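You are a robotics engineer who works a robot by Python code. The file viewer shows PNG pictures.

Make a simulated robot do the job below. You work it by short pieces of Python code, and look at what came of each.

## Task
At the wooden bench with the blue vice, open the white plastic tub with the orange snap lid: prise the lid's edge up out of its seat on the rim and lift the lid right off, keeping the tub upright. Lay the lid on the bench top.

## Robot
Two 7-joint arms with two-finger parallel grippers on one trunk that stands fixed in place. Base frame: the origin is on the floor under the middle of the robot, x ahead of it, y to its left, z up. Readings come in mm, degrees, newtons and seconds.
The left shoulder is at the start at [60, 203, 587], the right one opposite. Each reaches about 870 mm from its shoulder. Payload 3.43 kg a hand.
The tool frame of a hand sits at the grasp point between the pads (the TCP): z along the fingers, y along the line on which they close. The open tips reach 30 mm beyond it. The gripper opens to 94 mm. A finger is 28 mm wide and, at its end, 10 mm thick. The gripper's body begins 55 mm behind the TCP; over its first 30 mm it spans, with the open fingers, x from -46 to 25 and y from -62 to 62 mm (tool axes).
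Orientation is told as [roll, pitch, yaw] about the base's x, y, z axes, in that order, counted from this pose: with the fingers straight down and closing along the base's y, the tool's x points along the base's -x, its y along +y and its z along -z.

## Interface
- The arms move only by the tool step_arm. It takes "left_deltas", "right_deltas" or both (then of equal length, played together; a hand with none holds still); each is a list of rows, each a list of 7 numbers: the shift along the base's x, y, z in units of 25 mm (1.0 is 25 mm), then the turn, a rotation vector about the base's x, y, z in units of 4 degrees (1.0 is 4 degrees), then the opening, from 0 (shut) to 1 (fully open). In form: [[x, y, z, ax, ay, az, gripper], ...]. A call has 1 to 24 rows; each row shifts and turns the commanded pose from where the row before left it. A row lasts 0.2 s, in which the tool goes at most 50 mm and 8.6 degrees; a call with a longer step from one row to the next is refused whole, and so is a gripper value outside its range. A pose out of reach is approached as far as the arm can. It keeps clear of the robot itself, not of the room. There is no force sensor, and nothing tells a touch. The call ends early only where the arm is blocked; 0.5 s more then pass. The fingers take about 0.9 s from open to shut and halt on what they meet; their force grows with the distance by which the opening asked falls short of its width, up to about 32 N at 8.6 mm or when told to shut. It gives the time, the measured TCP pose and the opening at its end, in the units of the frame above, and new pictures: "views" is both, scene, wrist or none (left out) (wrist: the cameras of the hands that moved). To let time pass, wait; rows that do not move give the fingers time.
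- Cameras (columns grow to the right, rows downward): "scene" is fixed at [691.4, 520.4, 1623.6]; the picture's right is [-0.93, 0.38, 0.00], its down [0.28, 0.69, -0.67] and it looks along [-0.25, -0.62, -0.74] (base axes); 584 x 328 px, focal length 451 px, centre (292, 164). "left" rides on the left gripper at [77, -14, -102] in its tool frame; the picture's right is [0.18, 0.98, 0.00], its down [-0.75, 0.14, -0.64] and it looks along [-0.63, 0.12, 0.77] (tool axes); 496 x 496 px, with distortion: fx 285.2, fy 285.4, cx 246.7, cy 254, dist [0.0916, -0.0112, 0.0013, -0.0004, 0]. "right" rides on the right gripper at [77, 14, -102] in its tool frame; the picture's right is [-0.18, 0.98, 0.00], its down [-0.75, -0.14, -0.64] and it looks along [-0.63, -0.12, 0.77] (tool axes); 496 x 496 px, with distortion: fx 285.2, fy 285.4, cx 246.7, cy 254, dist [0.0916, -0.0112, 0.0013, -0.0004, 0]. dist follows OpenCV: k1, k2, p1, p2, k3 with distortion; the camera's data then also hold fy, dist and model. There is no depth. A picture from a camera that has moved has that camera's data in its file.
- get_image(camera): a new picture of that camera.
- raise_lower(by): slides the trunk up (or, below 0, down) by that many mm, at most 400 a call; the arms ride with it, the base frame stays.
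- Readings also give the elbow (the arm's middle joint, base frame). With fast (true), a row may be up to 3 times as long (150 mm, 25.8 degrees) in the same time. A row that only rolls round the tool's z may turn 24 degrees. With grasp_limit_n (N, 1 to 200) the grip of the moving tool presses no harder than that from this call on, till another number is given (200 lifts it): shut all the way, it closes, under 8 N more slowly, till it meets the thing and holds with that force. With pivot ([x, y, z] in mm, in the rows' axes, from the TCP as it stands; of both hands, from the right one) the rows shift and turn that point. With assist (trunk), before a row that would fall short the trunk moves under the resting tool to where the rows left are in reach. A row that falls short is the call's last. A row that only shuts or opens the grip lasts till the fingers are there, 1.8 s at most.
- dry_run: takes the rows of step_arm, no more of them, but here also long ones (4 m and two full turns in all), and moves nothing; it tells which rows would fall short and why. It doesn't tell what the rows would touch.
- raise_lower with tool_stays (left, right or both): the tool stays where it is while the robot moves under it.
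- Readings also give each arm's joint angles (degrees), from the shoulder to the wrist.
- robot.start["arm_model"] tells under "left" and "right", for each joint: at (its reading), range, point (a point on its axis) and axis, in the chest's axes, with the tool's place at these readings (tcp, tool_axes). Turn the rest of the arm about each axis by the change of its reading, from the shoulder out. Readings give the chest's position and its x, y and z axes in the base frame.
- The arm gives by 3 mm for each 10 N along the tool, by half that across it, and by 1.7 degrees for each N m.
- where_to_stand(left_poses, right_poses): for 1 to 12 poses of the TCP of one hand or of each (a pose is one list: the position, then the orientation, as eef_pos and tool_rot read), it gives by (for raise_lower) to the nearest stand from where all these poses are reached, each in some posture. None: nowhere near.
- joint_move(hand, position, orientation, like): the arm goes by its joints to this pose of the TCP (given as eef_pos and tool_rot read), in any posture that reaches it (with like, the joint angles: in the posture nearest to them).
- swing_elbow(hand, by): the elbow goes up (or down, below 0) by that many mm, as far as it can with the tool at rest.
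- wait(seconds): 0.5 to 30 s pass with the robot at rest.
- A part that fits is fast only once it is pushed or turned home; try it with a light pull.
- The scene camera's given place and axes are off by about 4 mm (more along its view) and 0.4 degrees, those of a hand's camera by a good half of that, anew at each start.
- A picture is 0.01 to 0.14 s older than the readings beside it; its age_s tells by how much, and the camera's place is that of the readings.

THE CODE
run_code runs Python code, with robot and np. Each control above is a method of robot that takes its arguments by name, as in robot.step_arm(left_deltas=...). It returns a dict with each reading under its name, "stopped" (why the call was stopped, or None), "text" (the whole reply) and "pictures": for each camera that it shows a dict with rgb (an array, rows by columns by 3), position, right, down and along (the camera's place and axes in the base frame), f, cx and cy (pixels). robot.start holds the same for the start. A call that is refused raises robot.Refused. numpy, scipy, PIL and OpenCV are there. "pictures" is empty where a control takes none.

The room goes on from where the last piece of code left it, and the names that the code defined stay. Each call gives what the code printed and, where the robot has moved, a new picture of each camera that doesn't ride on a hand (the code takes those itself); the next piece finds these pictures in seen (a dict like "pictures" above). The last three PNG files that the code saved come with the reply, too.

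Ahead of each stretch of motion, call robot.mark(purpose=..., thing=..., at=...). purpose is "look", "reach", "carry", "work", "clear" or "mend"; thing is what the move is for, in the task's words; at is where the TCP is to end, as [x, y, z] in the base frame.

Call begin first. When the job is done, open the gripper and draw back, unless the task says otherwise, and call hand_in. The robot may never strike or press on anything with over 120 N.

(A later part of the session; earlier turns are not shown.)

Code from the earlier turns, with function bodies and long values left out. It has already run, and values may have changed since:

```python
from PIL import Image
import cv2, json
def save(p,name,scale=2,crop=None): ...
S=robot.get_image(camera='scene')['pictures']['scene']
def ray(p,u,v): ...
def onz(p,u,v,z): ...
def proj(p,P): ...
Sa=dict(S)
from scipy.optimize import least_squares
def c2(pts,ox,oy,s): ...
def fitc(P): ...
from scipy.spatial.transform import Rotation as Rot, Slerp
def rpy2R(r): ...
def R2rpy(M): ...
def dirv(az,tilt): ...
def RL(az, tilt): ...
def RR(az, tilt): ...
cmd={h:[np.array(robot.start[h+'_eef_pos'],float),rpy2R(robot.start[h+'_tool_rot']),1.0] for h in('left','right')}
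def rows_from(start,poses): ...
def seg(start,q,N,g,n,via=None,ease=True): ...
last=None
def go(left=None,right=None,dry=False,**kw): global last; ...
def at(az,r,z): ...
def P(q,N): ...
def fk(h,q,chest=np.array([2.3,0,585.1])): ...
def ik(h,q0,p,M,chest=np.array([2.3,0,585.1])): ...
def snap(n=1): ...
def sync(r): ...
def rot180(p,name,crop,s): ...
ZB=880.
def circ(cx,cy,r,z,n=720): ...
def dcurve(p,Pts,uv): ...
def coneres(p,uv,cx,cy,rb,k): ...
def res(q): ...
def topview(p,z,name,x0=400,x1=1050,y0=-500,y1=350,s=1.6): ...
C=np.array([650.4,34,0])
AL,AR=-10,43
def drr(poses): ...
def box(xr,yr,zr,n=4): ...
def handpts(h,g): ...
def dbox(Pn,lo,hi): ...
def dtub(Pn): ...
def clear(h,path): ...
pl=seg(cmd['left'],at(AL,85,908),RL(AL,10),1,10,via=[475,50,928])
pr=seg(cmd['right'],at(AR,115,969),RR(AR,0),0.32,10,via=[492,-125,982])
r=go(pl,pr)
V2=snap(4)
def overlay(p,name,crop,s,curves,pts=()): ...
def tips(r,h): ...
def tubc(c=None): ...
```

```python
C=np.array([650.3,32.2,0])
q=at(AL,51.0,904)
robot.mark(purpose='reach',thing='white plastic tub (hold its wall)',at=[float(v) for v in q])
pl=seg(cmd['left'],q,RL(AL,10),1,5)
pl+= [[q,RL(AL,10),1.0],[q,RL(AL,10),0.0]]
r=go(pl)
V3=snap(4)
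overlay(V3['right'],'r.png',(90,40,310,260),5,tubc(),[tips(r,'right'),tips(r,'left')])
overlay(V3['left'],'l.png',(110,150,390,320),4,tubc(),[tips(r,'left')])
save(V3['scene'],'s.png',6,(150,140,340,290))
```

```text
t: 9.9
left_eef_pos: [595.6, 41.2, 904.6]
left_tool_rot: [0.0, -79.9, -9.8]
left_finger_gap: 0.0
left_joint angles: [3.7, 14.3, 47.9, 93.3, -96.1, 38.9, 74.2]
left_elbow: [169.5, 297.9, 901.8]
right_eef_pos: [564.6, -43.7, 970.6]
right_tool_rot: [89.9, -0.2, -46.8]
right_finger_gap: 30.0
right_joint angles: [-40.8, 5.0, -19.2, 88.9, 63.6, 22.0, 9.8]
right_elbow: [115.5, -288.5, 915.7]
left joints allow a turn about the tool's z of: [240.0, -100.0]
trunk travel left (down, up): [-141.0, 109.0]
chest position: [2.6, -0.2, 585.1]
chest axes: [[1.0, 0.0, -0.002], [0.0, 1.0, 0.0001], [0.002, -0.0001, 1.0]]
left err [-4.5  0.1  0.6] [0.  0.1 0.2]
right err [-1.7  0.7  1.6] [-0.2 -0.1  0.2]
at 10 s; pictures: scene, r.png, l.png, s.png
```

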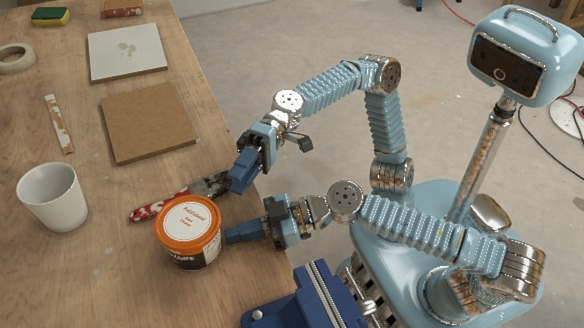

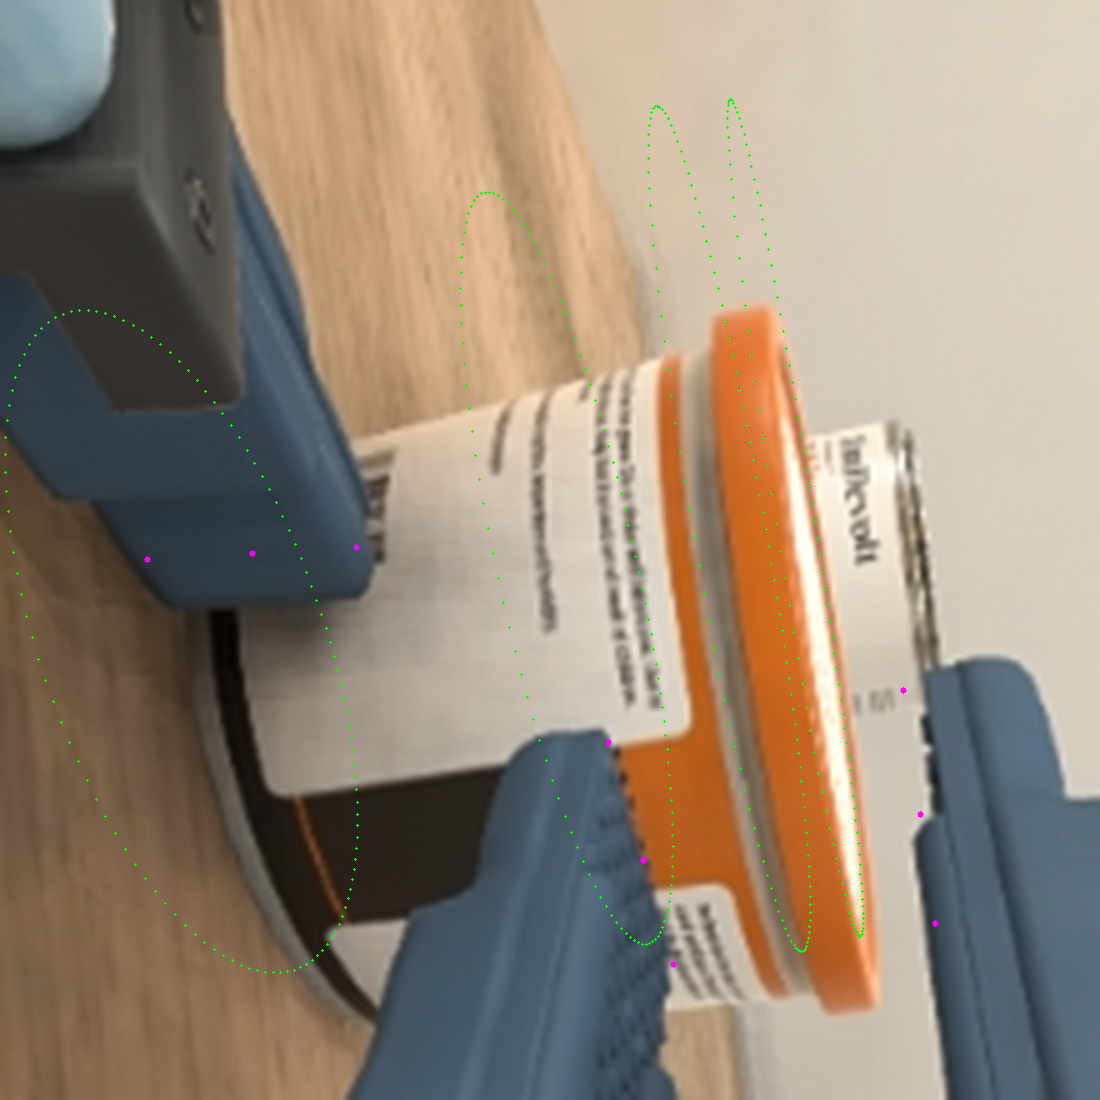

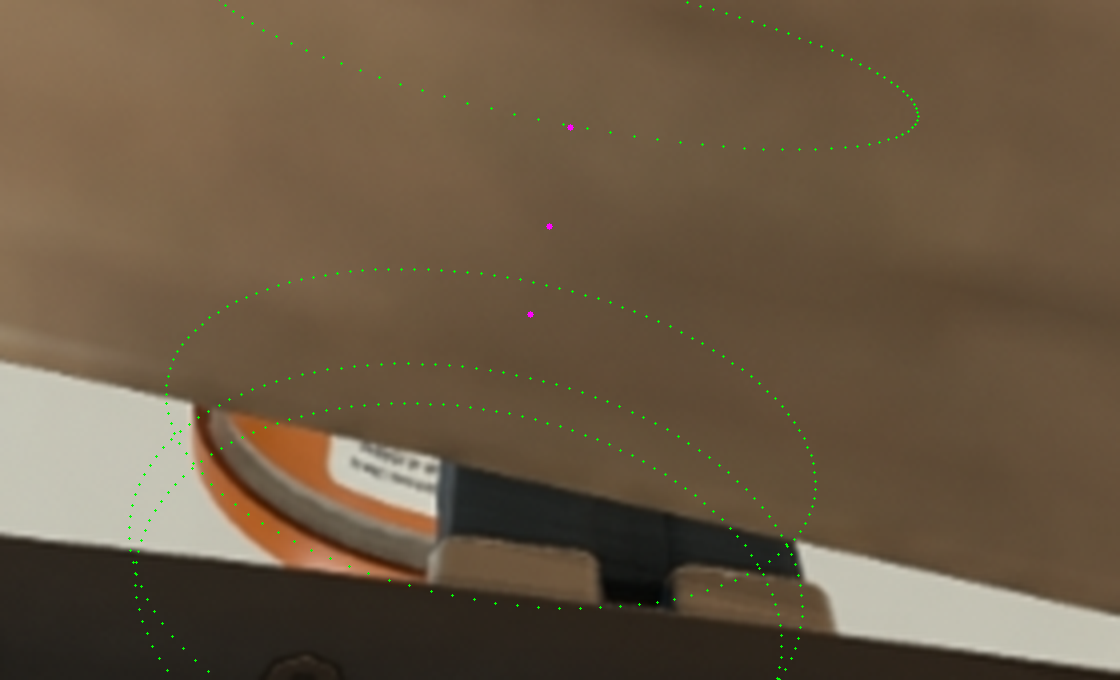

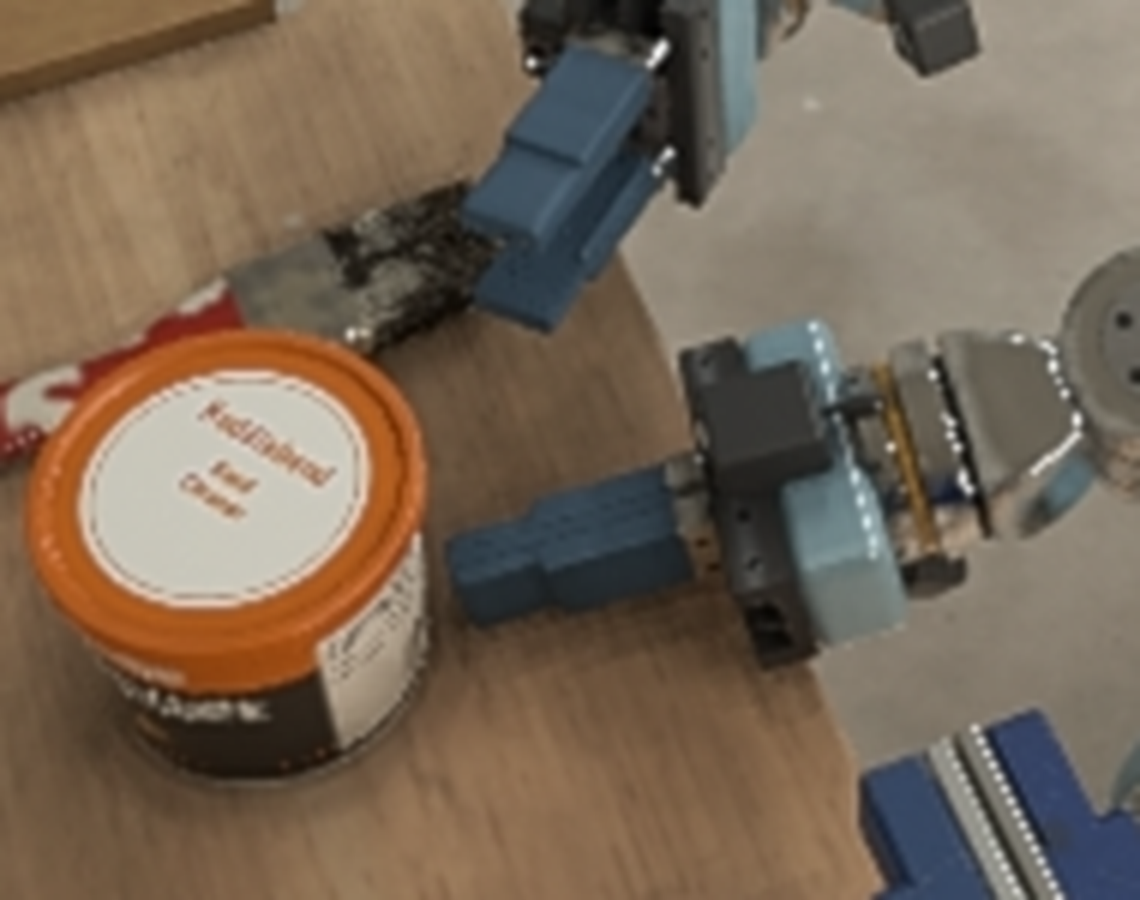

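```python
from scipy.optimize import linprog
def cap(mu,mub,psi,closed,zc=30,d=None,W=6.,press=None,Hmax=None):
    # frame: V axis along +x (hand on the -x side); z from the bench
    cols=[];tags=[]
    def add(p,n,m,tag):
        n=np.array(n,float);n/=np.linalg.norm(n);t1=np.cross(n,[.3,.2,.9]);t1/=np.linalg.norm(t1);t2=np.cross(n,t1)
        for a in np.linspace(0,2*np.pi,24,endpoint=False):
            f=n+m*(np.cos(a)*t1+np.sin(a)*t2); cols.append(np.r_[f,np.cross(p,f)]);tags.append(tag)
    for a in np.linspace(0,2*np.pi,24,endpoint=False): add([47*np.cos(a),47*np.sin(a),0],[0,0,1],mub,'b')
    Rw=48.6+.07*zc
    if press is None:
        d=d or np.sqrt(Rw**2-47**2); y=np.sqrt(Rw**2-d*d)
        for s in(1,-1): add([-d,s*y,zc],[d/Rw,-s*y/Rw,.07],mu,'v%d'%s)
    else: add([press[0],0,94],[0,0,-1],mu,'p')
    pp=np.array([-56*np.cos(np.radians(psi)),-56*np.sin(np.radians(psi)),87])
    H=Hmax or mu*60
    for a in np.linspace(0,2*np.pi,24,endpoint=False):
        f=np.array([np.cos(a),np.sin(a),0]);cols.append(np.r_[f,np.cross(pp,f)]);tags.append('h')
    f=np.array([0,0,1.]);cols.append(np.r_[f,np.cross(pp,f)]);tags.append('F')
    A=np.array(cols).T;tags=np.array(tags); c=-(tags=='F').astype(float)
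    Au=[(tags=='h')*1.,(tags=='F')*1.];bu=[H,60]
    if press is not None: Au.append((tags=='p')*1.);bu.append(press[1]); c=c+(tags=='p')*(55-press[0])/111
    elif closed: Au.append((tags=='v1')*A[1]-(tags=='v-1')*A[1]);bu.append(-2*closed)
    o=linprog(c,A_ub=np.array(Au),b_ub=bu,A_eq=A,b_eq=[0,0,W,0,0,0])
    if not o.success: return None
    return round(-o.fun,1),(A[:2]@(o.x*(tags=='h'))).round(0).tolist()
for mu in(.3,.4,.5):
    for psi in(0,20,45,55):
        print('mu',mu,'psi',psi,'open',cap(mu,.35,psi,0),'open low',cap(mu,.35,psi,0,zc=22),'closed',cap(mu,.35,psi,32),'closed d12',cap(mu,.35,psi,32,d=12))
for mub in(.25,.35,.5,.7): print('press',mub,[cap(.5,mub,0,0,press=(40,N)) for N in(30,45,60)])
r3=c2([(715,320),(712,420),(727,560),(752,720),(785,880),(815,990)],90,40,5); t3=c2([(745,308),(850,1010)],90,40,5); w3=c2([(380,437),(520,397),(670,357),(700,1003),(780,997)],90,40,5)
s3=c2([(28,520),(60,425),(130,358),(240,330),(340,350),(405,405),(428,480)],150,140,6)
def res(q): return np.r_[dcurve(V3['right'],circ(*q,57.7,964.5),r3),coneres(V3['right'],t3,*q,57.7,0),coneres(V3['right'],w3,*q,48.6,.07),dcurve(S,circ(q[0]+2.9,q[1]+.3,57.7,973),s3)]
o=least_squares(res,[686,30],diff_step=1e-4);print(o.x.round(1),o.fun.round(1))
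```

```text
mu 0.3 psi 0 open (15.5, [-12.0, -0.0]) open low (16.3, [-11.0, 0.0]) closed (15.1, [-12.0, 0.0]) closed d12 (60.0, [-17.0, 5.0])
mu 0.3 psi 20 open (14.1, [-10.0, -4.0]) open low (14.6, [-10.0, -3.0]) closed (12.3, [-11.0, -3.0]) closed d12 (60.0, [-17.0, 5.0])
mu 0.3 psi 45 open (10.4, [-6.0, -6.0]) open low (10.7, [-5.0, -5.0]) closed None closed d12 (60.0, [-17.0, -5.0])
mu 0.3 psi 55 open (9.0, [-4.0, -6.0]) open low (9.2, [-4.0, -5.0]) closed None closed d12 (60.0, [-17.0, -5.0])
mu 0.4 psi 0 open (56.1, [-24.0, 0.0]) open low (60.0, [-23.0, -6.0]) closed (56.1, [-24.0, 0.0]) closed d12 (60.0, [-23.0, 6.0])
mu 0.4 psi 20 open (56.4, [-24.0, 0.0]) open low (60.0, [-23.0, -6.0]) closed (56.4, [-24.0, 0.0]) closed d12 (60.0, [-23.0, -6.0])
mu 0.4 psi 45 open (50.5, [-23.0, -6.0]) open low (60.0, [-23.0, -6.0]) closed (50.5, [-23.0, -6.0]) closed d12 (60.0, [-23.0, 6.0])
mu 0.4 psi 55 open (45.8, [-24.0, 0.0]) open low (60.0, [-23.0, -6.0]) closed (45.8, [-24.0, 0.0]) closed d12 (60.0, [-23.0, 6.0])
mu 0.5 psi 0 open (60.0, [-29.0, -8.0]) open low (60.0, [-29.0, 8.0]) closed (60.0, [-29.0, -8.0]) closed d12 (60.0, [0.0, 0.0])
mu 0.5 psi 20 open (60.0, [-29.0, -8.0]) open low (60.0, [-29.0, -8.0]) closed (60.0, [-29.0, 8.0]) closed d12 (60.0, [0.0, 0.0])
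mu 0.5 psi 45 open (60.0, [-24.0, -6.0]) open low (60.0, [-20.0, -5.0]) closed (60.0, [-24.0, 6.0]) closed d12 (60.0, [0.0, 0.0])
mu 0.5 psi 55 open (60.0, [-16.0, -4.0]) open low (60.0, [-15.0, -25.0]) closed (60.0, [-16.0, -5.0]) closed d12 (60.0, [-1.0, 0.0])
press 0.25 [(7.0, [9.0, -0.0]), (8.8, [13.0, -0.0]), (10.6, [18.0, 0.0])]
press 0.35 [(8.6, [7.0, -0.0]), (11.2, [11.0, 0.0]), (13.7, [14.0, -0.0])]
press 0.5 [(10.7, [4.0, -0.0]), (14.1, [7.0, 0.0]), (17.6, [10.0, -0.0])]
press 0.7 [(12.9, [2.0, -0.0]), (17.4, [3.0, -0.0]), (21.9, [5.0, -0.0])]
[686.6  26.1] [ 0.4  0.1  0.3  0.2  0.1  0.2  0.4  0.4 -0.1  0.1 -0.2 -0.   0.   0.5
  0.5  0.4  0.3  0.8  0.6  0.6]
at 10 s; pictures: none, as the robot has not moved
```

```python
def simu(mu,psi,pull0,pull1,close_at=None,lift=16,zc=28,mub=.35,W=6.,kn=15.,N=5000,pre=0,show=False):
    x=np.zeros(3);Rm=np.eye(3); xh=np.zeros(3);th=np.zeros(3);w=47.
    Rw=48.6+.07*zc; d=np.sqrt(Rw**2-47**2)
    a=np.linspace(0,2*np.pi,12,endpoint=False);B=np.stack([47*np.cos(a),47*np.sin(a),0*a],1);ft=np.zeros((12,3));fv=np.zeros((2,3))
    pp=np.array([-56*np.cos(np.radians(psi)),-56*np.sin(np.radians(psi)),87]);sl=np.zeros(3)
    tcp=np.array([-d-31,0,zc-9]); pv=None;pb=None;log=[]
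    for i in range(N):
        s=i/N; s0=min(1,s/.2); s1=max(0,(s-.2)/.8)
        tgt=pp+np.array([-(pull0*s0+pull1*s1),0,lift*s1]); 
        tgt[1]-=(pull1*s1)*np.tan(np.radians(psi))*.6
        F=np.array([0,0,-W]);T=np.cross(Rm@np.array([0,0,42.]),F)
        rb=B@Rm.T;P_=rb+x; n=np.maximum(0,-P_[:,2])*8
        if pb is not None: ft[:,:2]-=8*(P_-pb)[:,:2]
        pb=P_; m=np.linalg.norm(ft,axis=1)+1e-9; ft*=np.minimum(1,mub*n/m)[:,None]
        f=ft.copy();f[:,2]=n;F=F+f.sum(0);T=T+np.cross(rb,f).sum(0)
        Fh=-xh*[3.3,6.7,6.7];Th=-th*33700;fw=0;cur=[];Ns=[]
        for j,sg in enumerate((1,-1)):
            l=np.array([31,sg*w,9.]);pw=tcp+xh+l+np.cross(th,l);q=Rm.T@(pw-x);cur.append(q)
            rr=np.hypot(q[0],q[1]);pen=max(0,48.6+.07*q[2]-rr);nn=np.array([-q[0]/rr,-q[1]/rr,.07]);Nn=kn*pen;Ns.append(Nn)
            if pv is not None: fv[j]+=kn*(q-pv[j])
            fv[j]-=nn*(fv[j]@nn)/(nn@nn);m=np.linalg.norm(fv[j])+1e-9;fv[j]*=min(1,mu*Nn/m)
            f=Rm@(Nn*nn+fv[j]);F=F+f;T=T+np.cross(pw-x,f);Fh=Fh-f;Th=Th-np.cross(l,f);fw-=sg*f[1]/2
        pv=cur
        r_=Rm@pp;f=(tgt+sl-(x+r_))*[4.5,4.5,6.];m=np.hypot(f[0],f[1])
        if m>mu*60: ex=f[:2]*(1-mu*60/m);sl[:2]-=ex/4.5;f[:2]-=ex
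        F=F+f;T=T+np.cross(r_,f)
        x=x+F/160;Rm=Rot.from_rotvec(T/330000).as_matrix()@Rm;xh=xh+Fh/100;th=th+Th/300000
        g=32*min(1,(s1-close_at)/.05) if close_at is not None and s1>close_at else 0
        w=min(47,w+(fw-g)/100) if g else 47
        if i%(N//10)==N//10-1 and s>.21: log.append('%.0f/%.0f/z%.0f/t%.0f'%(f[2],m,x[2],np.degrees(np.arccos(Rm[2,2]))))
    return ' '.join(log)+' slip%.1f gap%.0f'%(np.linalg.norm(sl),2*w)
import time;t0=time.time()
for mu in(.3,.45):
    for psi in(12,45):
        for p0,p1,cl in((3,8,None),(3,14,None),(3,8,.4)):
            print(mu,psi,p0,p1,cl,simu(mu,psi,p0,p1,cl,N=4000))
print(time.time()-t0)
```

```text
0.3 12 3 8 None 8/6/z1/t0 10/8/z2/t1 11/8/z4/t1 11/9/z6/t0 12/9/z8/t0 12/9/z10/t0 12/9/z13/t1 12/9/z15/t1 slip0.0 gap94
0.3 12 3 14 None 8/7/z1/t0 10/8/z3/t0 11/9/z5/t1 12/9/z7/t1 12/10/z10/t2 12/10/z13/t3 12/9/z16/t4 12/9/z19/t5 slip0.0 gap94
0.3 12 3 8 0.4 8/6/z1/t0 10/8/z2/t1 11/8/z4/t1 14/10/z5/t1 19/13/z6/t1 20/14/z8/t1 19/14/z13/t2 13/16/z24/t9 slip0.0 gap73
0.3 45 3 8 None 8/6/z1/t0 9/7/z2/t0 10/8/z4/t0 10/8/z7/t1 10/8/z10/t1 10/8/z12/t2 10/7/z15/t3 10/7/z18/t3 slip0.0 gap94
0.3 45 3 14 None 8/7/z1/t1 10/8/z3/t1 10/9/z6/t2 10/9/z9/t3 10/9/z13/t4 10/9/z16/t6 10/8/z19/t7 10/8/z22/t8 slip0.0 gap94
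0.3 45 3 8 0.4 8/6/z1/t0 9/7/z2/t0 10/8/z4/t0 13/10/z7/t1 11/17/z15/t7 4/3/z30/t16 5/3/z26/t11 5/3/z22/t7 slip1.5 gap-633
0.45 12 3 8 None 8/7/z1/t0 11/8/z2/t1 13/9/z3/t1 14/10/z5/t1 15/11/z7/t1 16/11/z9/t1 16/11/z11/t0 17/11/z13/t0 slip0.0 gap94
0.45 12 3 14 None 9/7/z1/t0 11/9/z2/t0 13/10/z4/t0 15/11/z6/t1 16/12/z9/t1 16/12/z11/t2 17/13/z14/t3 17/13/z17/t3 slip0.0 gap94
0.45 12 3 8 0.4 8/7/z1/t0 11/8/z2/t1 13/9/z3/t1 16/11/z4/t1 21/14/z5/t1 25/16/z6/t2 30/19/z7/t2 33/21/z8/t2 slip0.0 gap91
0.45 45 3 8 None 8/6/z1/t0 11/8/z2/t0 12/8/z4/t0 12/9/z6/t1 13/9/z9/t1 13/9/z12/t2 12/9/z14/t2 12/9/z17/t3 slip0.0 gap94
0.45 45 3 14 None 9/7/z1/t1 11/9/z3/t1 13/10/z5/t2 13/10/z9/t3 13/10/z12/t4 13/10/z15/t5 13/10/z18/t6 13/10/z21/t7 slip0.0 gap94
0.45 45 3 8 0.4 8/6/z1/t0 11/8/z2/t0 12/8/z4/t0 15/10/z5/t0 20/13/z6/t1 25/16/z7/t1 29/18/z9/t1 29/19/z12/t2 slip0.0 gap89
45.26975917816162
at 10 s; pictures: none, as the robot has not moved
```

```python
def oncone(p,u,v,c):
    d=ray(p,u,v); t=np.linspace(50,1000,9501); X=p['position']+t[:,None]*d
    i=np.argmax(np.hypot(X[:,0]-c[0],X[:,1]-c[1])<48.6+.07*(X[:,2]-ZB)); return X[i].round(1),np.degrees(np.arctan2(X[i,1]-c[1],X[i,0]-c[0]))%360
C0=np.array([650.3,32.2,0]); C=np.array([686.6,26.1,0])
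print(oncone(V2['right'],*c2([(500,533)],90,40,5)[0],C0),oncone(V3['right'],*c2([(650,888)],90,40,5)[0],C))
offR=np.array(last['right_eef_pos'])-cmd['right'][0]; print(offR)
A1=62
pr=seg(cmd['right'],at(A1,94,968)-offR,RR(A1,0),0.25,7,via=[600,-62,968])
ql=cmd['left'][0]+[-1.5,0,-3.0]
pl=[[cmd['left'][0]+(ql-cmd['left'][0])*min(1,(i+1)/4),RL(AL,10),1.0] for i in range(7)]
clear('right',pr)
Cv=np.array([647,32.4,0]);A2=37
def drag(n=8):
    out=[]
    for i in range(1,n+1):
        s=i/n; c=C+(Cv-C)*s; a=A1+(A2-A1)*s; out.append([c-dirv(a,0)*84.5+[0,0,968]-offR,RR(a,0),0.0])
    return out
pr2=pr+[[at(A1,84,968)-offR,RR(A1,0),0.25]]+drag()
print(go(pl+[pl[-1]]*9,pr2,dry=True)['text'])
from scipy.spatial import cKDTree
def hh(a,b):
    A={k:v@a[1].T+a[0] for k,v in handpts('left',a[2]).items()};B={k:v@b[1].T+b[0] for k,v in handpts('right',max(b[2],.1)).items()}
    return {k+'-'+m:round(cKDTree(A[k]).query(B[m])[0].min()) for k in A for m in B}
print(hh(pl[-1],pr2[-1]))
```

```text
(array([598.8,  20.3, 941.7]), np.float64(193.03793309275042)) (array([650.7, -12.9, 943.4]), np.float64(227.34124784056385))
[-1.69432431  0.72981141  1.6       ]
right 0 [573. -48. 969.] finger b55 v182 t47 br38 m173 | body b31 v234 t130 br26 m133 | cam b105 v203 t180 br125 m247
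right 1 [583. -52. 968.] finger b55 v185 t41 br37 m164 | body b30 v240 t125 br17 m118 | cam b99 v213 t173 br115 m232
right 2 [596. -55. 968.] finger b55 v188 t34 br37 m154 | body b30 v247 t118 br13 m100 | cam b92 v224 t165 br103 m214
right 3 [610. -58. 968.] finger b56 v190 t26 br38 m146 | body b30 v253 t110 br12 m79 | cam b86 v235 t156 br91 m195
right 4 [624. -58. 967.] finger b56 v191 t18 br38 m142 | body b29 v256 t102 br11 m60 | cam b83 v243 t147 br80 m178
right 5 [636. -58. 967.] finger b56 v190 t12 br38 m141 | body b29 v259 t96 br11 m44 | cam b83 v249 t139 br73 m165
right 6 [644. -58. 966.] finger b56 v190 t7 br38 m141 | body b28 v259 t91 br10 m36 | cam b82 v252 t133 br69 m156
every row is in reach
{'finger-finger': 22, 'finger-body': 22, 'finger-cam': 73, 'body-finger': 19, 'body-body': 24, 'body-cam': 14, 'cam-finger': 113, 'cam-body': 85, 'cam-cam': 104}
at 10 s; pictures: scene
```

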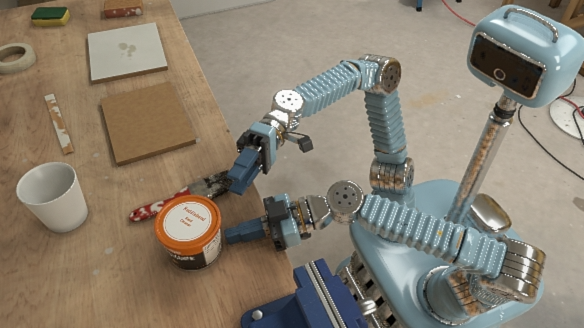

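```python
robot.mark(purpose='reach',thing="orange snap lid's edge",at=[float(v) for v in at(A1,94,968)])
r=go(pl,pr)
V4=snap(4)
overlay(V4['right'],'r.png',(110,50,330,270),5,tubc(),[tips(r,'right'),tips(r,'left')])
save(V4['scene'],'s.png',6,(140,110,340,290))
```

```text
t: 12.0
left_eef_pos: [596.2, 41.1, 902.7]
left_tool_rot: [-0.2, -79.8, -9.6]
left_finger_gap: 94.1
left_joint angles: [3.8, 14.1, 47.9, 93.8, -96.3, 38.9, 74.8]
left_elbow: [168.9, 296.1, 902.8]
right_eef_pos: [642.3, -56.2, 967.2]
right_tool_rot: [90.3, -0.1, -28.1]
right_finger_gap: 23.7
right_joint angles: [-22.7, 27.3, -20.2, 55.6, 73.3, 59.7, 11.3]
right_elbow: [236.5, -248.2, 877.9]
left joints allow a turn about the tool's z of: [240.0, -100.0]
right joints allow a turn about the tool's z of: [160.0, -180.0]
trunk travel left (down, up): [-141.0, 109.0]
chest position: [1.1, 0.2, 585.2]
chest axes: [[1.0, 0.0, -0.0025], [0.0, 1.0, 0.0001], [0.0025, -0.0001, 1.0]]
left err [-2.4  0.   1.7] [-0.   0.2  0.2]
right err [-1.9  1.4  0.8] [ 0.2 -0.2 -0.1]
at 12 s; pictures: scene, r.png, s.png
```

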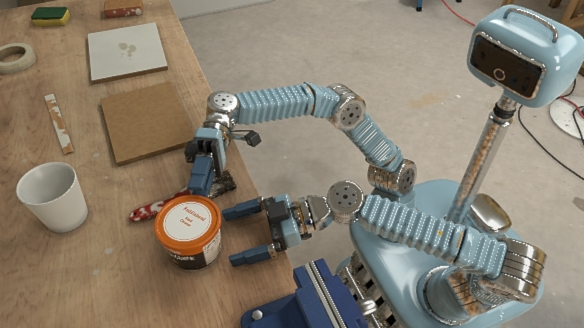

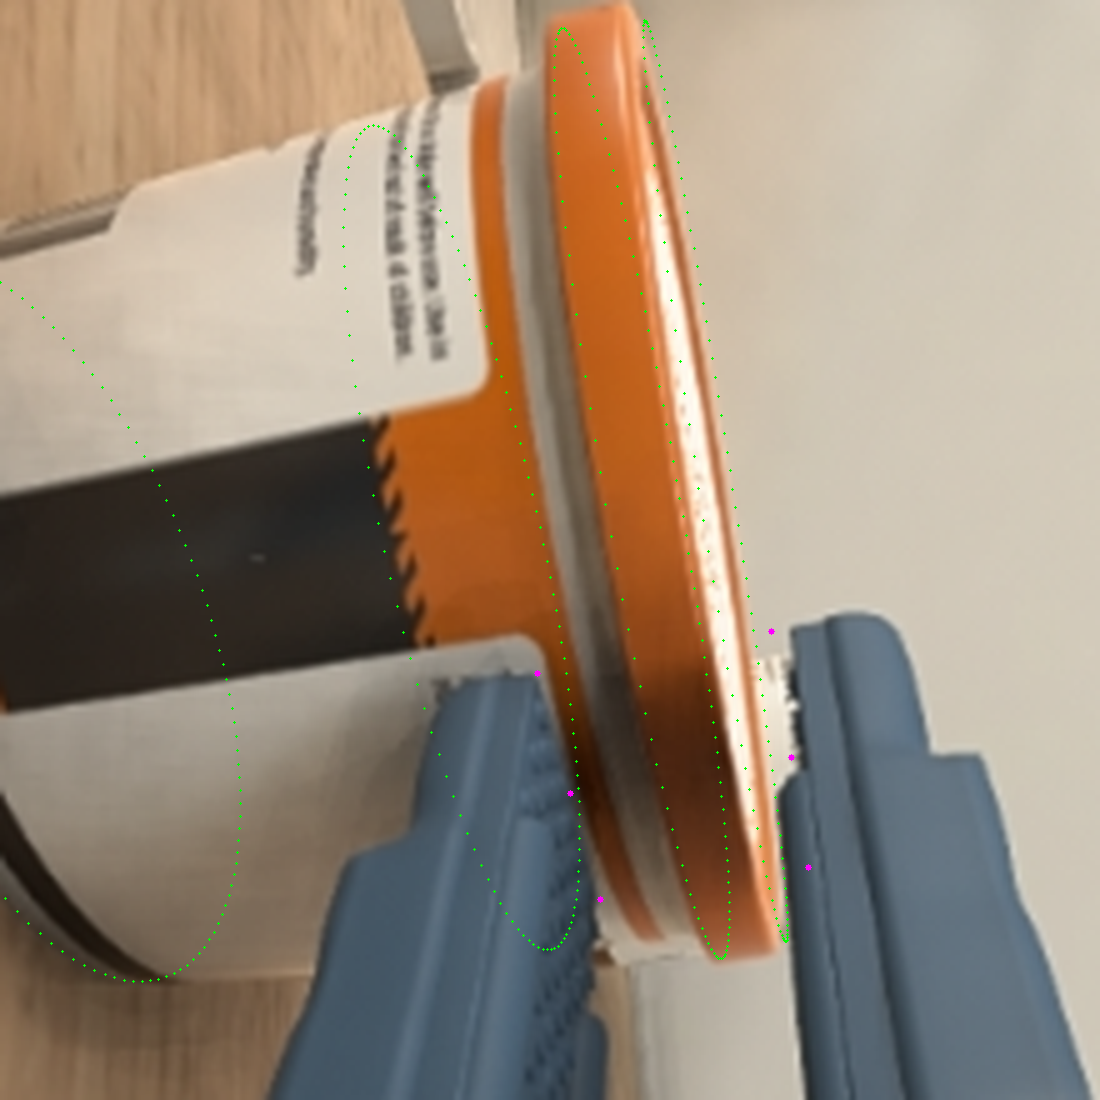

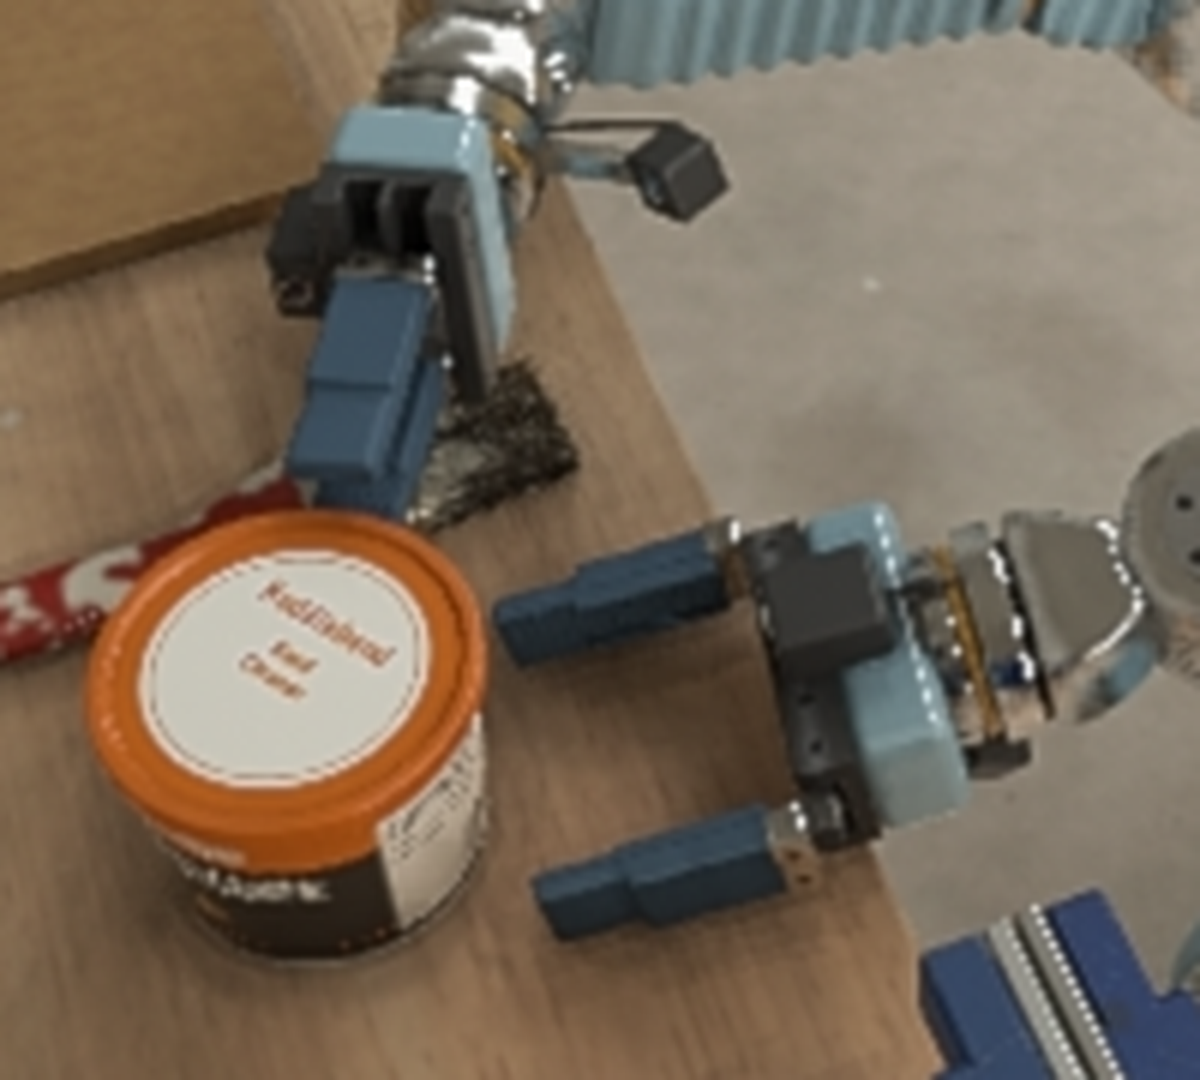

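```python
k=lambda pts:c2(pts,110,50,5)
sk=k([(547,100),(553,230),(575,400),(605,580),(640,740),(680,870)]); ls=k([(590,9),(745,957)]); ws=k([(270,148),(480,82),(250,979),(640,959)]); tp=k([(660,130),(700,320),(735,540)])
def res(q): return np.r_[dcurve(V4['right'],circ(q[0],q[1],57.7,q[2]),sk),coneres(V4['right'],ls,q[0],q[1],57.7,0),coneres(V4['right'],ws,q[0],q[1],q[3],.07),dcurve(V4['right'],circ(q[0],q[1],56.7,q[4]),tp)]
o=least_squares(res,[686,25,964,48.6,973],diff_step=1e-4);print(o.x.round(1),o.fun.round(1))
M=rpy2R(last['right_tool_rot']); print('centre in tool frame',M.T@(np.array([o.x[0],o.x[1],o.x[2]])-last['right_eef_pos']))
```

```text
[685.1  24.5 963.7  49.2 972.8] [ 0.6  0.3  0.5  0.6  0.2  1.3  0.6 -0.4 -0.3 -0.2 -0.5  1.   0.6  0.4
  0.4]
centre in tool frame [ 0.30911208 -3.98631353 91.3235013 ]
at 12 s; pictures: none, as the robot has not moved
```

```python
q=cmd['right'][0]+dirv(A1,0)*8.3+[0,0,0.2]
robot.mark(purpose='reach',thing="orange snap lid's edge (pinch it)",at=[float(v) for v in q+offR])
pr=seg(cmd['right'],q,RR(A1,0),0.25,3)+[[q,RR(A1,0),0.25],[q,RR(A1,0),0.0]]
r=go(right=pr)
V5=snap(4)
C=np.array([685.1,24.5,0])
overlay(V5['right'],'r.png',(110,30,330,270),5,tubc()[:2],[tips(r,'right')])
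save(V5['scene'],'s.png',6,(140,110,340,290))
```

```text
t: 13.5
left_eef_pos: [596.3, 41.0, 902.6]
left_tool_rot: [-0.2, -79.8, -9.6]
left_finger_gap: 94.1
left_joint angles: [3.8, 14.1, 47.9, 93.8, -96.3, 38.9, 74.8]
left_elbow: [168.2, 295.7, 899.9]
right_eef_pos: [645.9, -49.1, 969.4]
right_tool_rot: [90.3, 0.0, -28.1]
right_finger_gap: 8.6
right_joint angles: [-23.1, 28.2, -20.1, 54.4, 73.1, 59.1, 11.9]
right_elbow: [242.1, -241.7, 874.9]
right joints allow a turn about the tool's z of: [160.0, -180.0]
trunk travel left (down, up): [-141.0, 109.0]
chest position: [1.1, 0.2, 585.2]
chest axes: [[1.0, 0.0, -0.0026], [0.0, 1.0, 0.0001], [0.0026, -0.0001, 1.0]]
left err [-2.3 -0.1  1.6] [-0.   0.2  0.2]
right err [-2.2  1.2  2.8] [ 0.3 -0.1 -0.1]
at 14 s; pictures: scene, r.png, s.png
```

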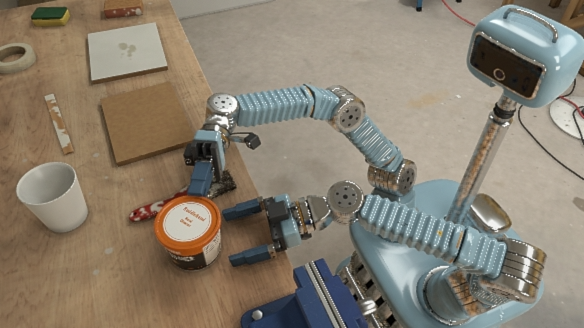

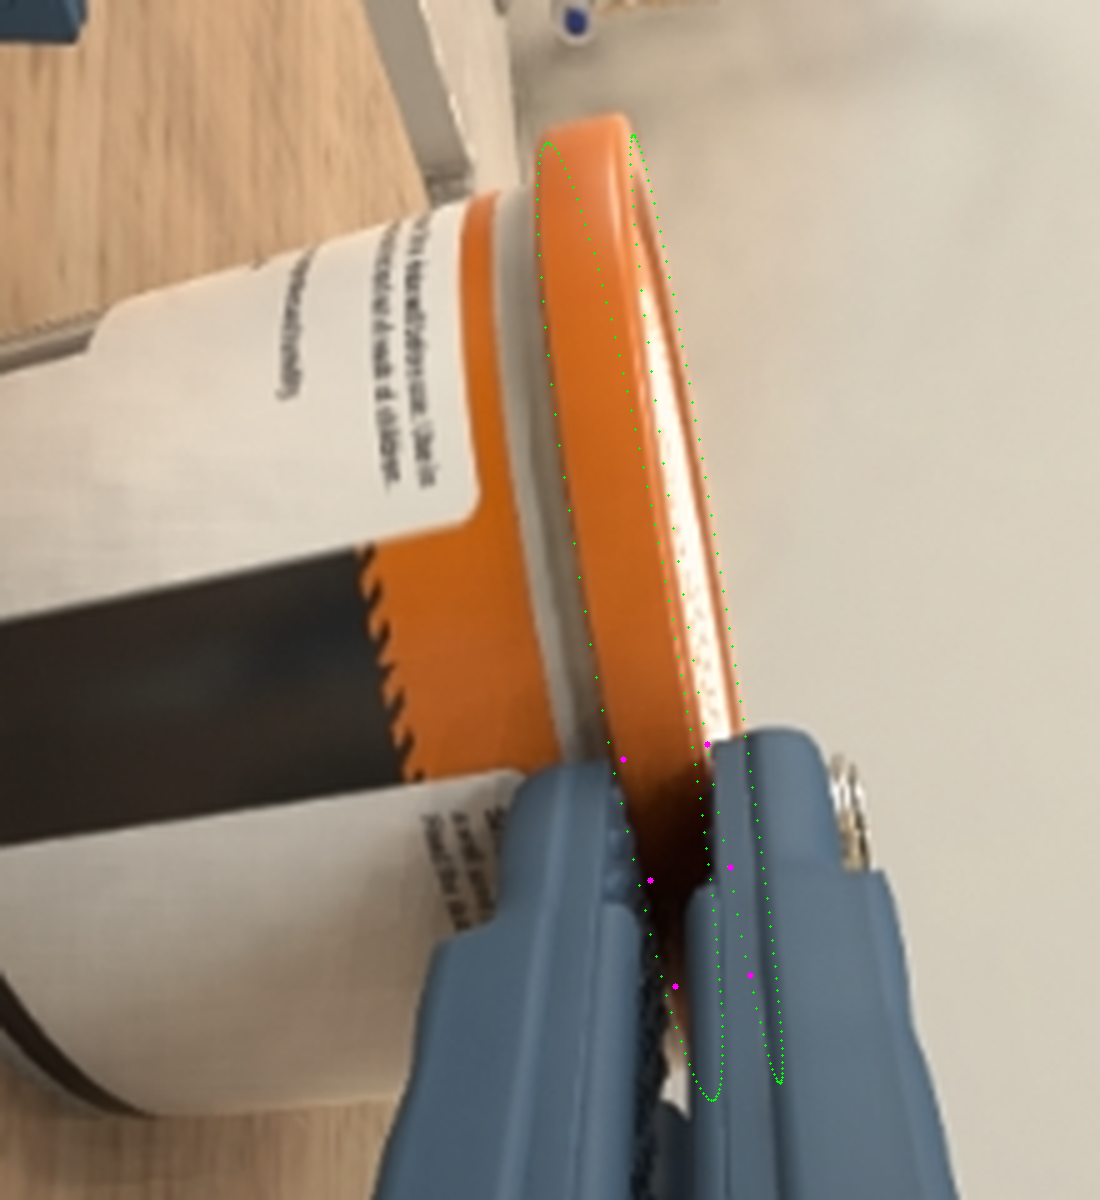

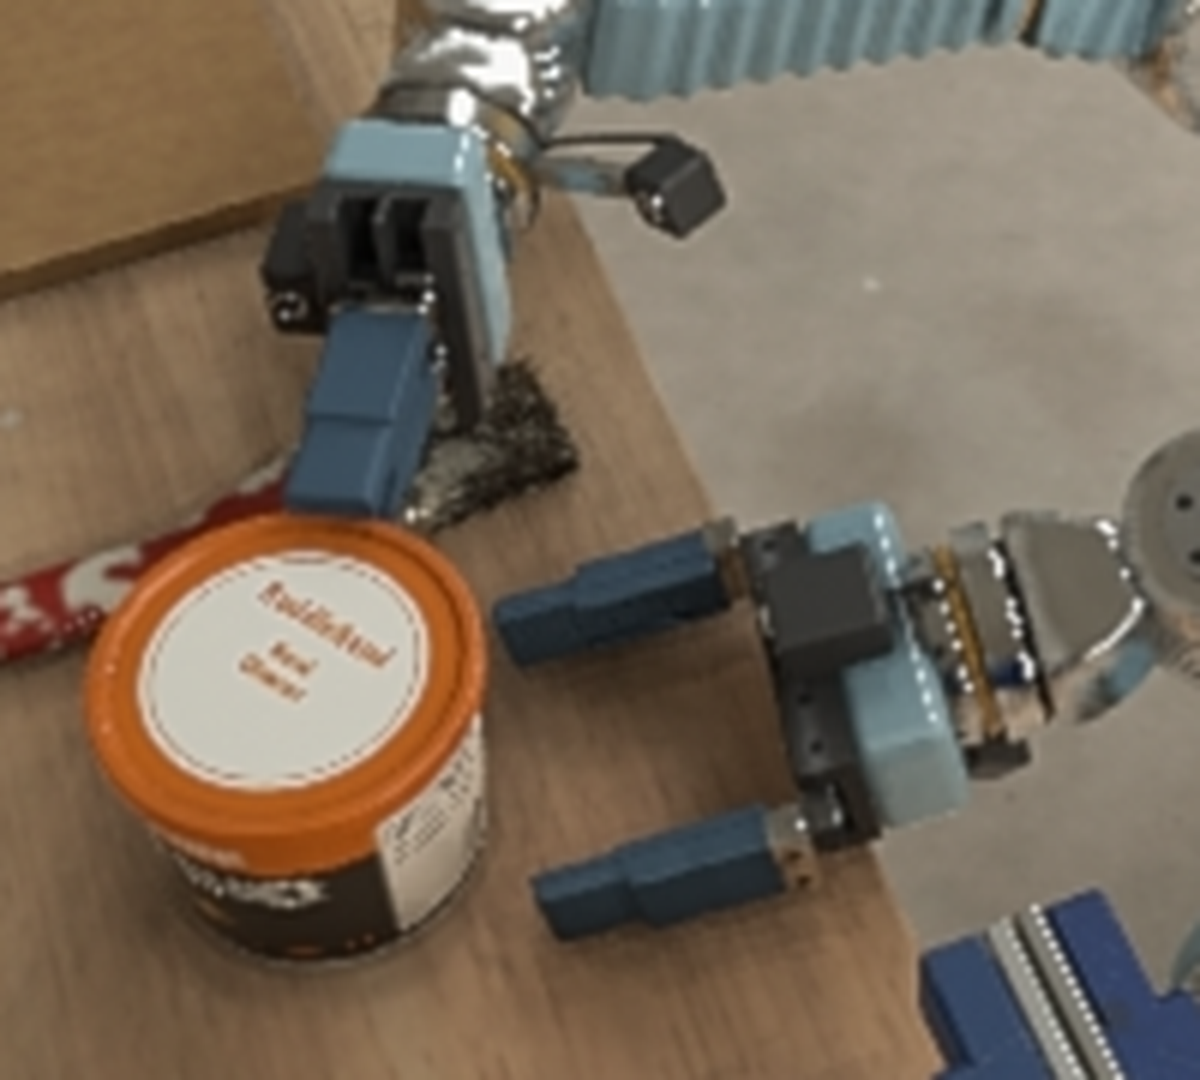

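```python
offR=np.array([-2.0,1.2,0.9]); ZL=969.8; RH=83.8; A2=39
C=np.array([685.3,25.0,0]); Cv=np.array([596.3,41.0,0])+dirv(-9.6,0)*49.3
pr=[]
n=10
for i in range(1,n+1):
    s=i/n; e=0.5-0.5*np.cos(np.pi*s); e=.6*e+.4*s; ea=min(1,e/.85)
    c=C+(Cv-C)*e; a=A1+(A2-A1)*ea; pr.append([c-dirv(a,0)*RH+[0,0,ZL]-offR,RR(a,0),0.0])
robot.mark(purpose='mend',thing='white plastic tub (draw it back into the holding hand)',at=[float(v) for v in pr[-1][0]+offR])
r=go(right=pr)
V6=snap(4); C=Cv.copy()
overlay(V6['right'],'r.png',(30,30,330,280),4,tubc(),[tips(r,'right'),tips(r,'left')])
overlay(V6['left'],'l.png',(110,150,390,320),4,tubc(),[tips(r,'left')])
save(V6['scene'],'s.png',6,(150,120,340,290)); print(Cv)
```

```text
t: 15.9
left_eef_pos: [596.1, 41.0, 902.7]
left_tool_rot: [-0.2, -79.8, -9.7]
left_finger_gap: 94.1
left_joint angles: [3.8, 14.1, 47.9, 93.9, -96.3, 38.8, 74.7]
left_elbow: [168.2, 295.7, 899.9]
right_eef_pos: [580.4, -20.3, 970.8]
right_tool_rot: [89.6, -0.2, -51.2]
right_finger_gap: 8.6
right_joint angles: [-45.2, 8.5, -20.9, 86.8, 59.8, 14.9, 15.1]
right_elbow: [127.3, -268.7, 916.5]
right joints allow a turn about the tool's z of: [160.0, -290.0]
trunk travel left (down, up): [-141.0, 109.0]
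chest position: [0.9, 0.3, 585.2]
chest axes: [[1.0, 0.0, -0.0023], [0.0, 1.0, 0.0], [0.0023, 0.0, 1.0]]
left err [-2.5 -0.1  1.7] [-0.   0.2  0.1]
right err [-1.4  0.9  1.9] [-0.4  0.2 -0.2]
[644.90960463  32.77830079   0.        ]
at 16 s; pictures: scene, r.png, l.png, s.png
```

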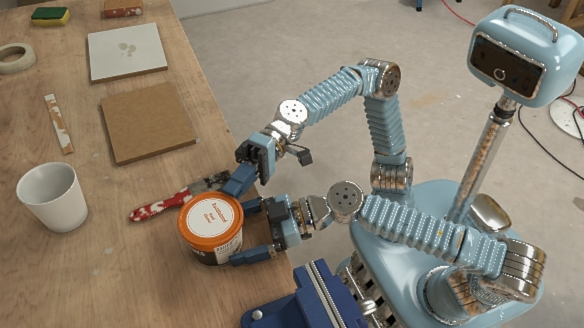

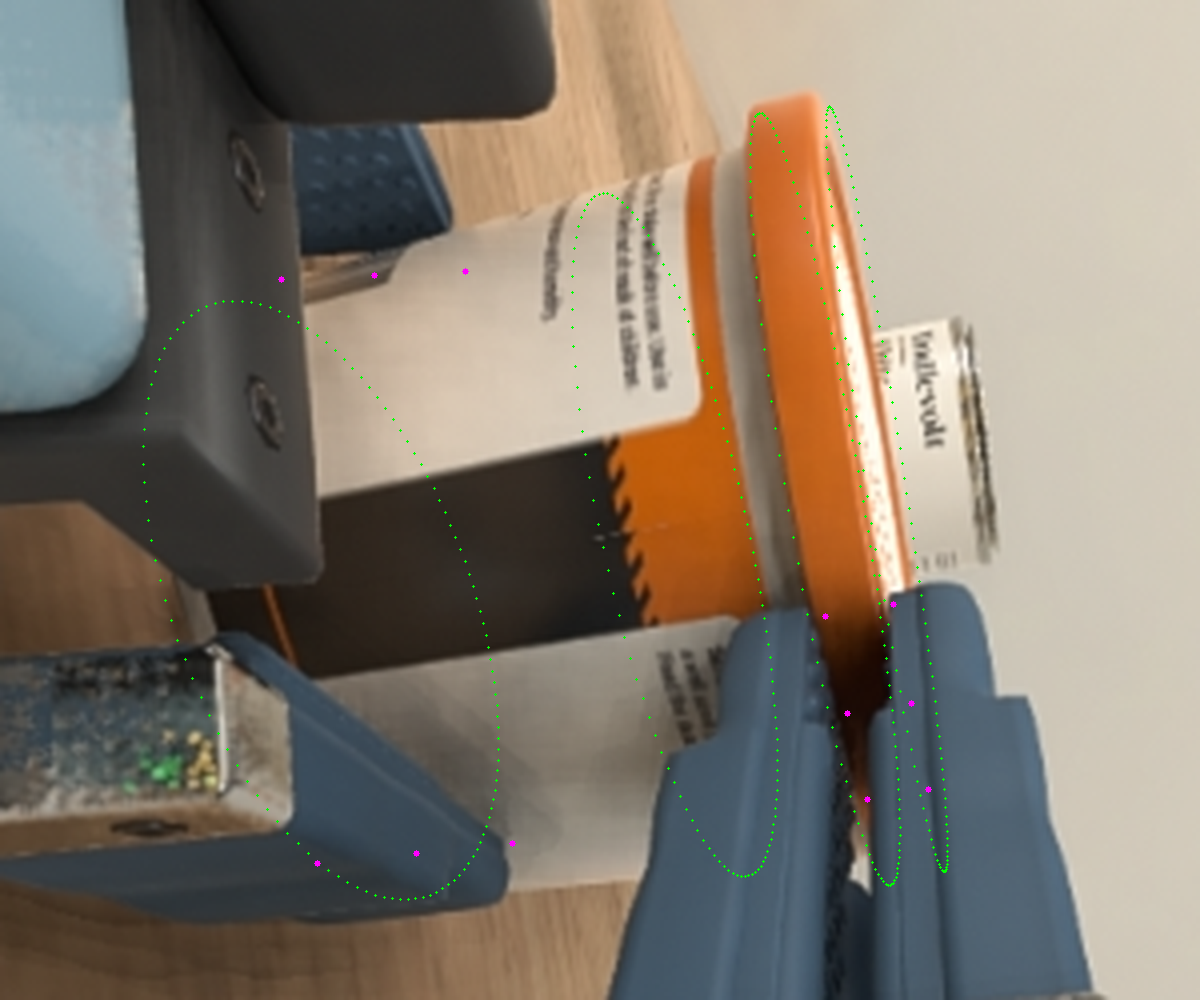

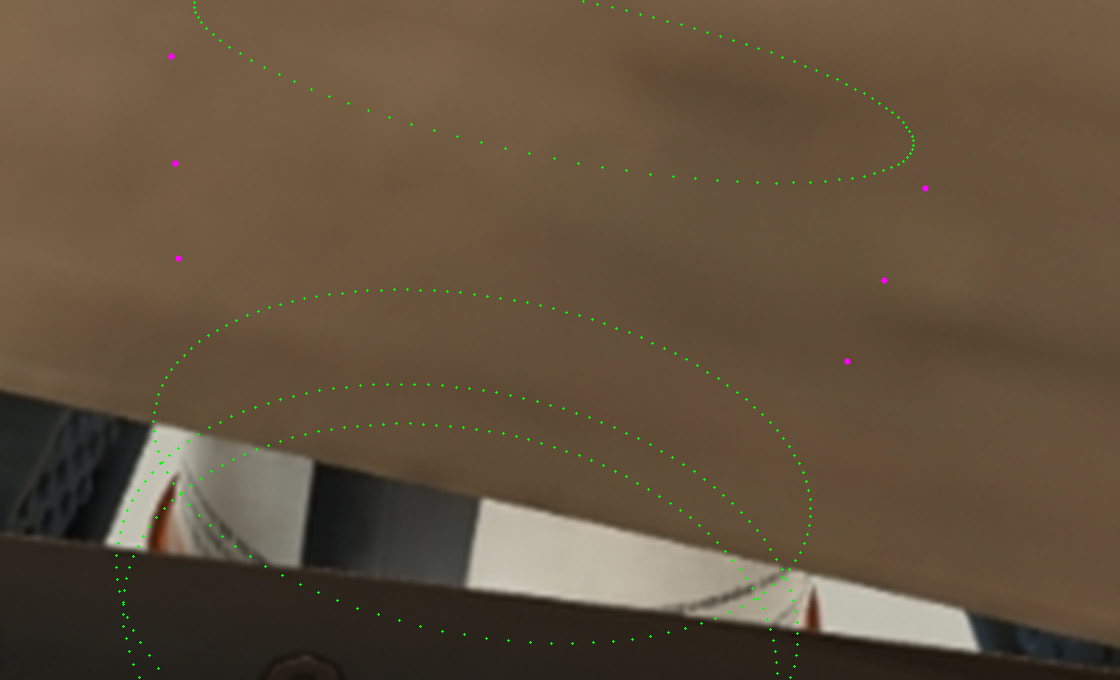

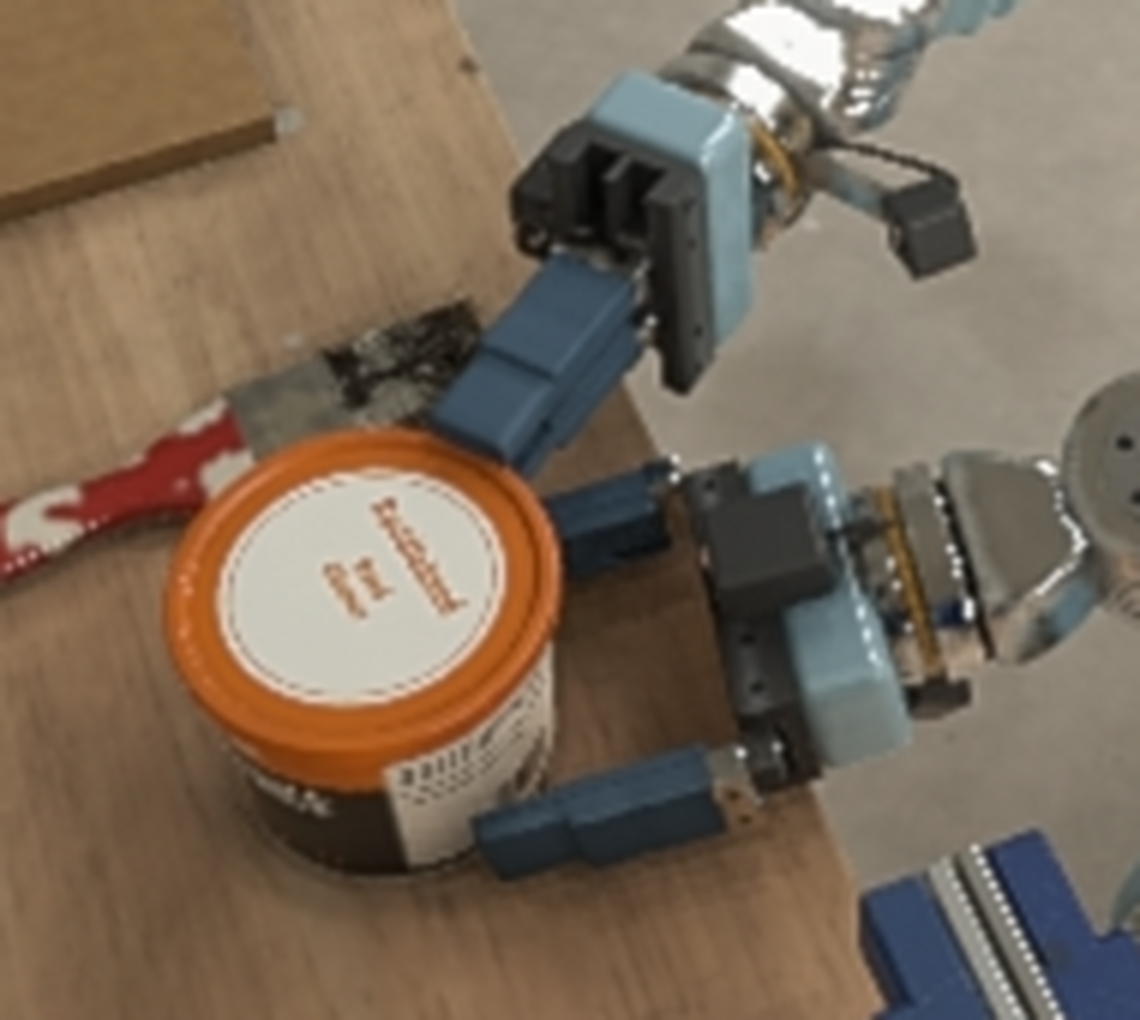

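```python
overlay(V5['right'],'a.png',(0,0,200,160),6,[],[tips(last,'left')])
overlay(V6['right'],'b.png',(80,40,200,120),10,[],[tips(last,'left')])
overlay(V6['scene'],'c.png',(170,185,290,280),10,[],[tips(last,'left')+[2.9,-1.5,0]])
def lidfit(p,z=973):
    im=p['rgb'].astype(float); big=cv2.resize(im,None,fx=6,fy=6,interpolation=cv2.INTER_CUBIC)
    m=((big[...,2]>150)&(np.abs(big[...,0]-big[...,2])<35)&(big[...,1]>165)).astype(np.uint8); m[:, :120*6]=0; m[:,300*6:]=0; m[:150*6]=0; m[275*6:]=0
    m=cv2.morphologyEx(m,cv2.MORPH_CLOSE,np.ones((9,9),np.uint8))
    cs=cv2.findContours(m,cv2.RETR_EXTERNAL,cv2.CHAIN_APPROX_NONE)[0]; c=max(cs,key=cv2.contourArea); h=cv2.convexHull(c)[:,0]
    return fitc(np.array([onz(p,(u+.5)/6-.5,(v+.5)/6-.5,z) for u,v in h]))
for n,p in (('start',Sa),('V3',V3['scene']),('V5',V5['scene']),('V6',V6['scene'])): print(n,lidfit(p,971))
```

```text
start (array([654.2,  31.6,  39.4]), np.float64(0.19))
V3 (array([690. ,  25.7,  39.5]), np.float64(0.2))
V5 (array([690.3,  26.1,  39.5]), np.float64(0.23))
V6 (array([650.9,  33. ,  39.7]), np.float64(0.23))
at 16 s; pictures: a.png, b.png, c.png
```

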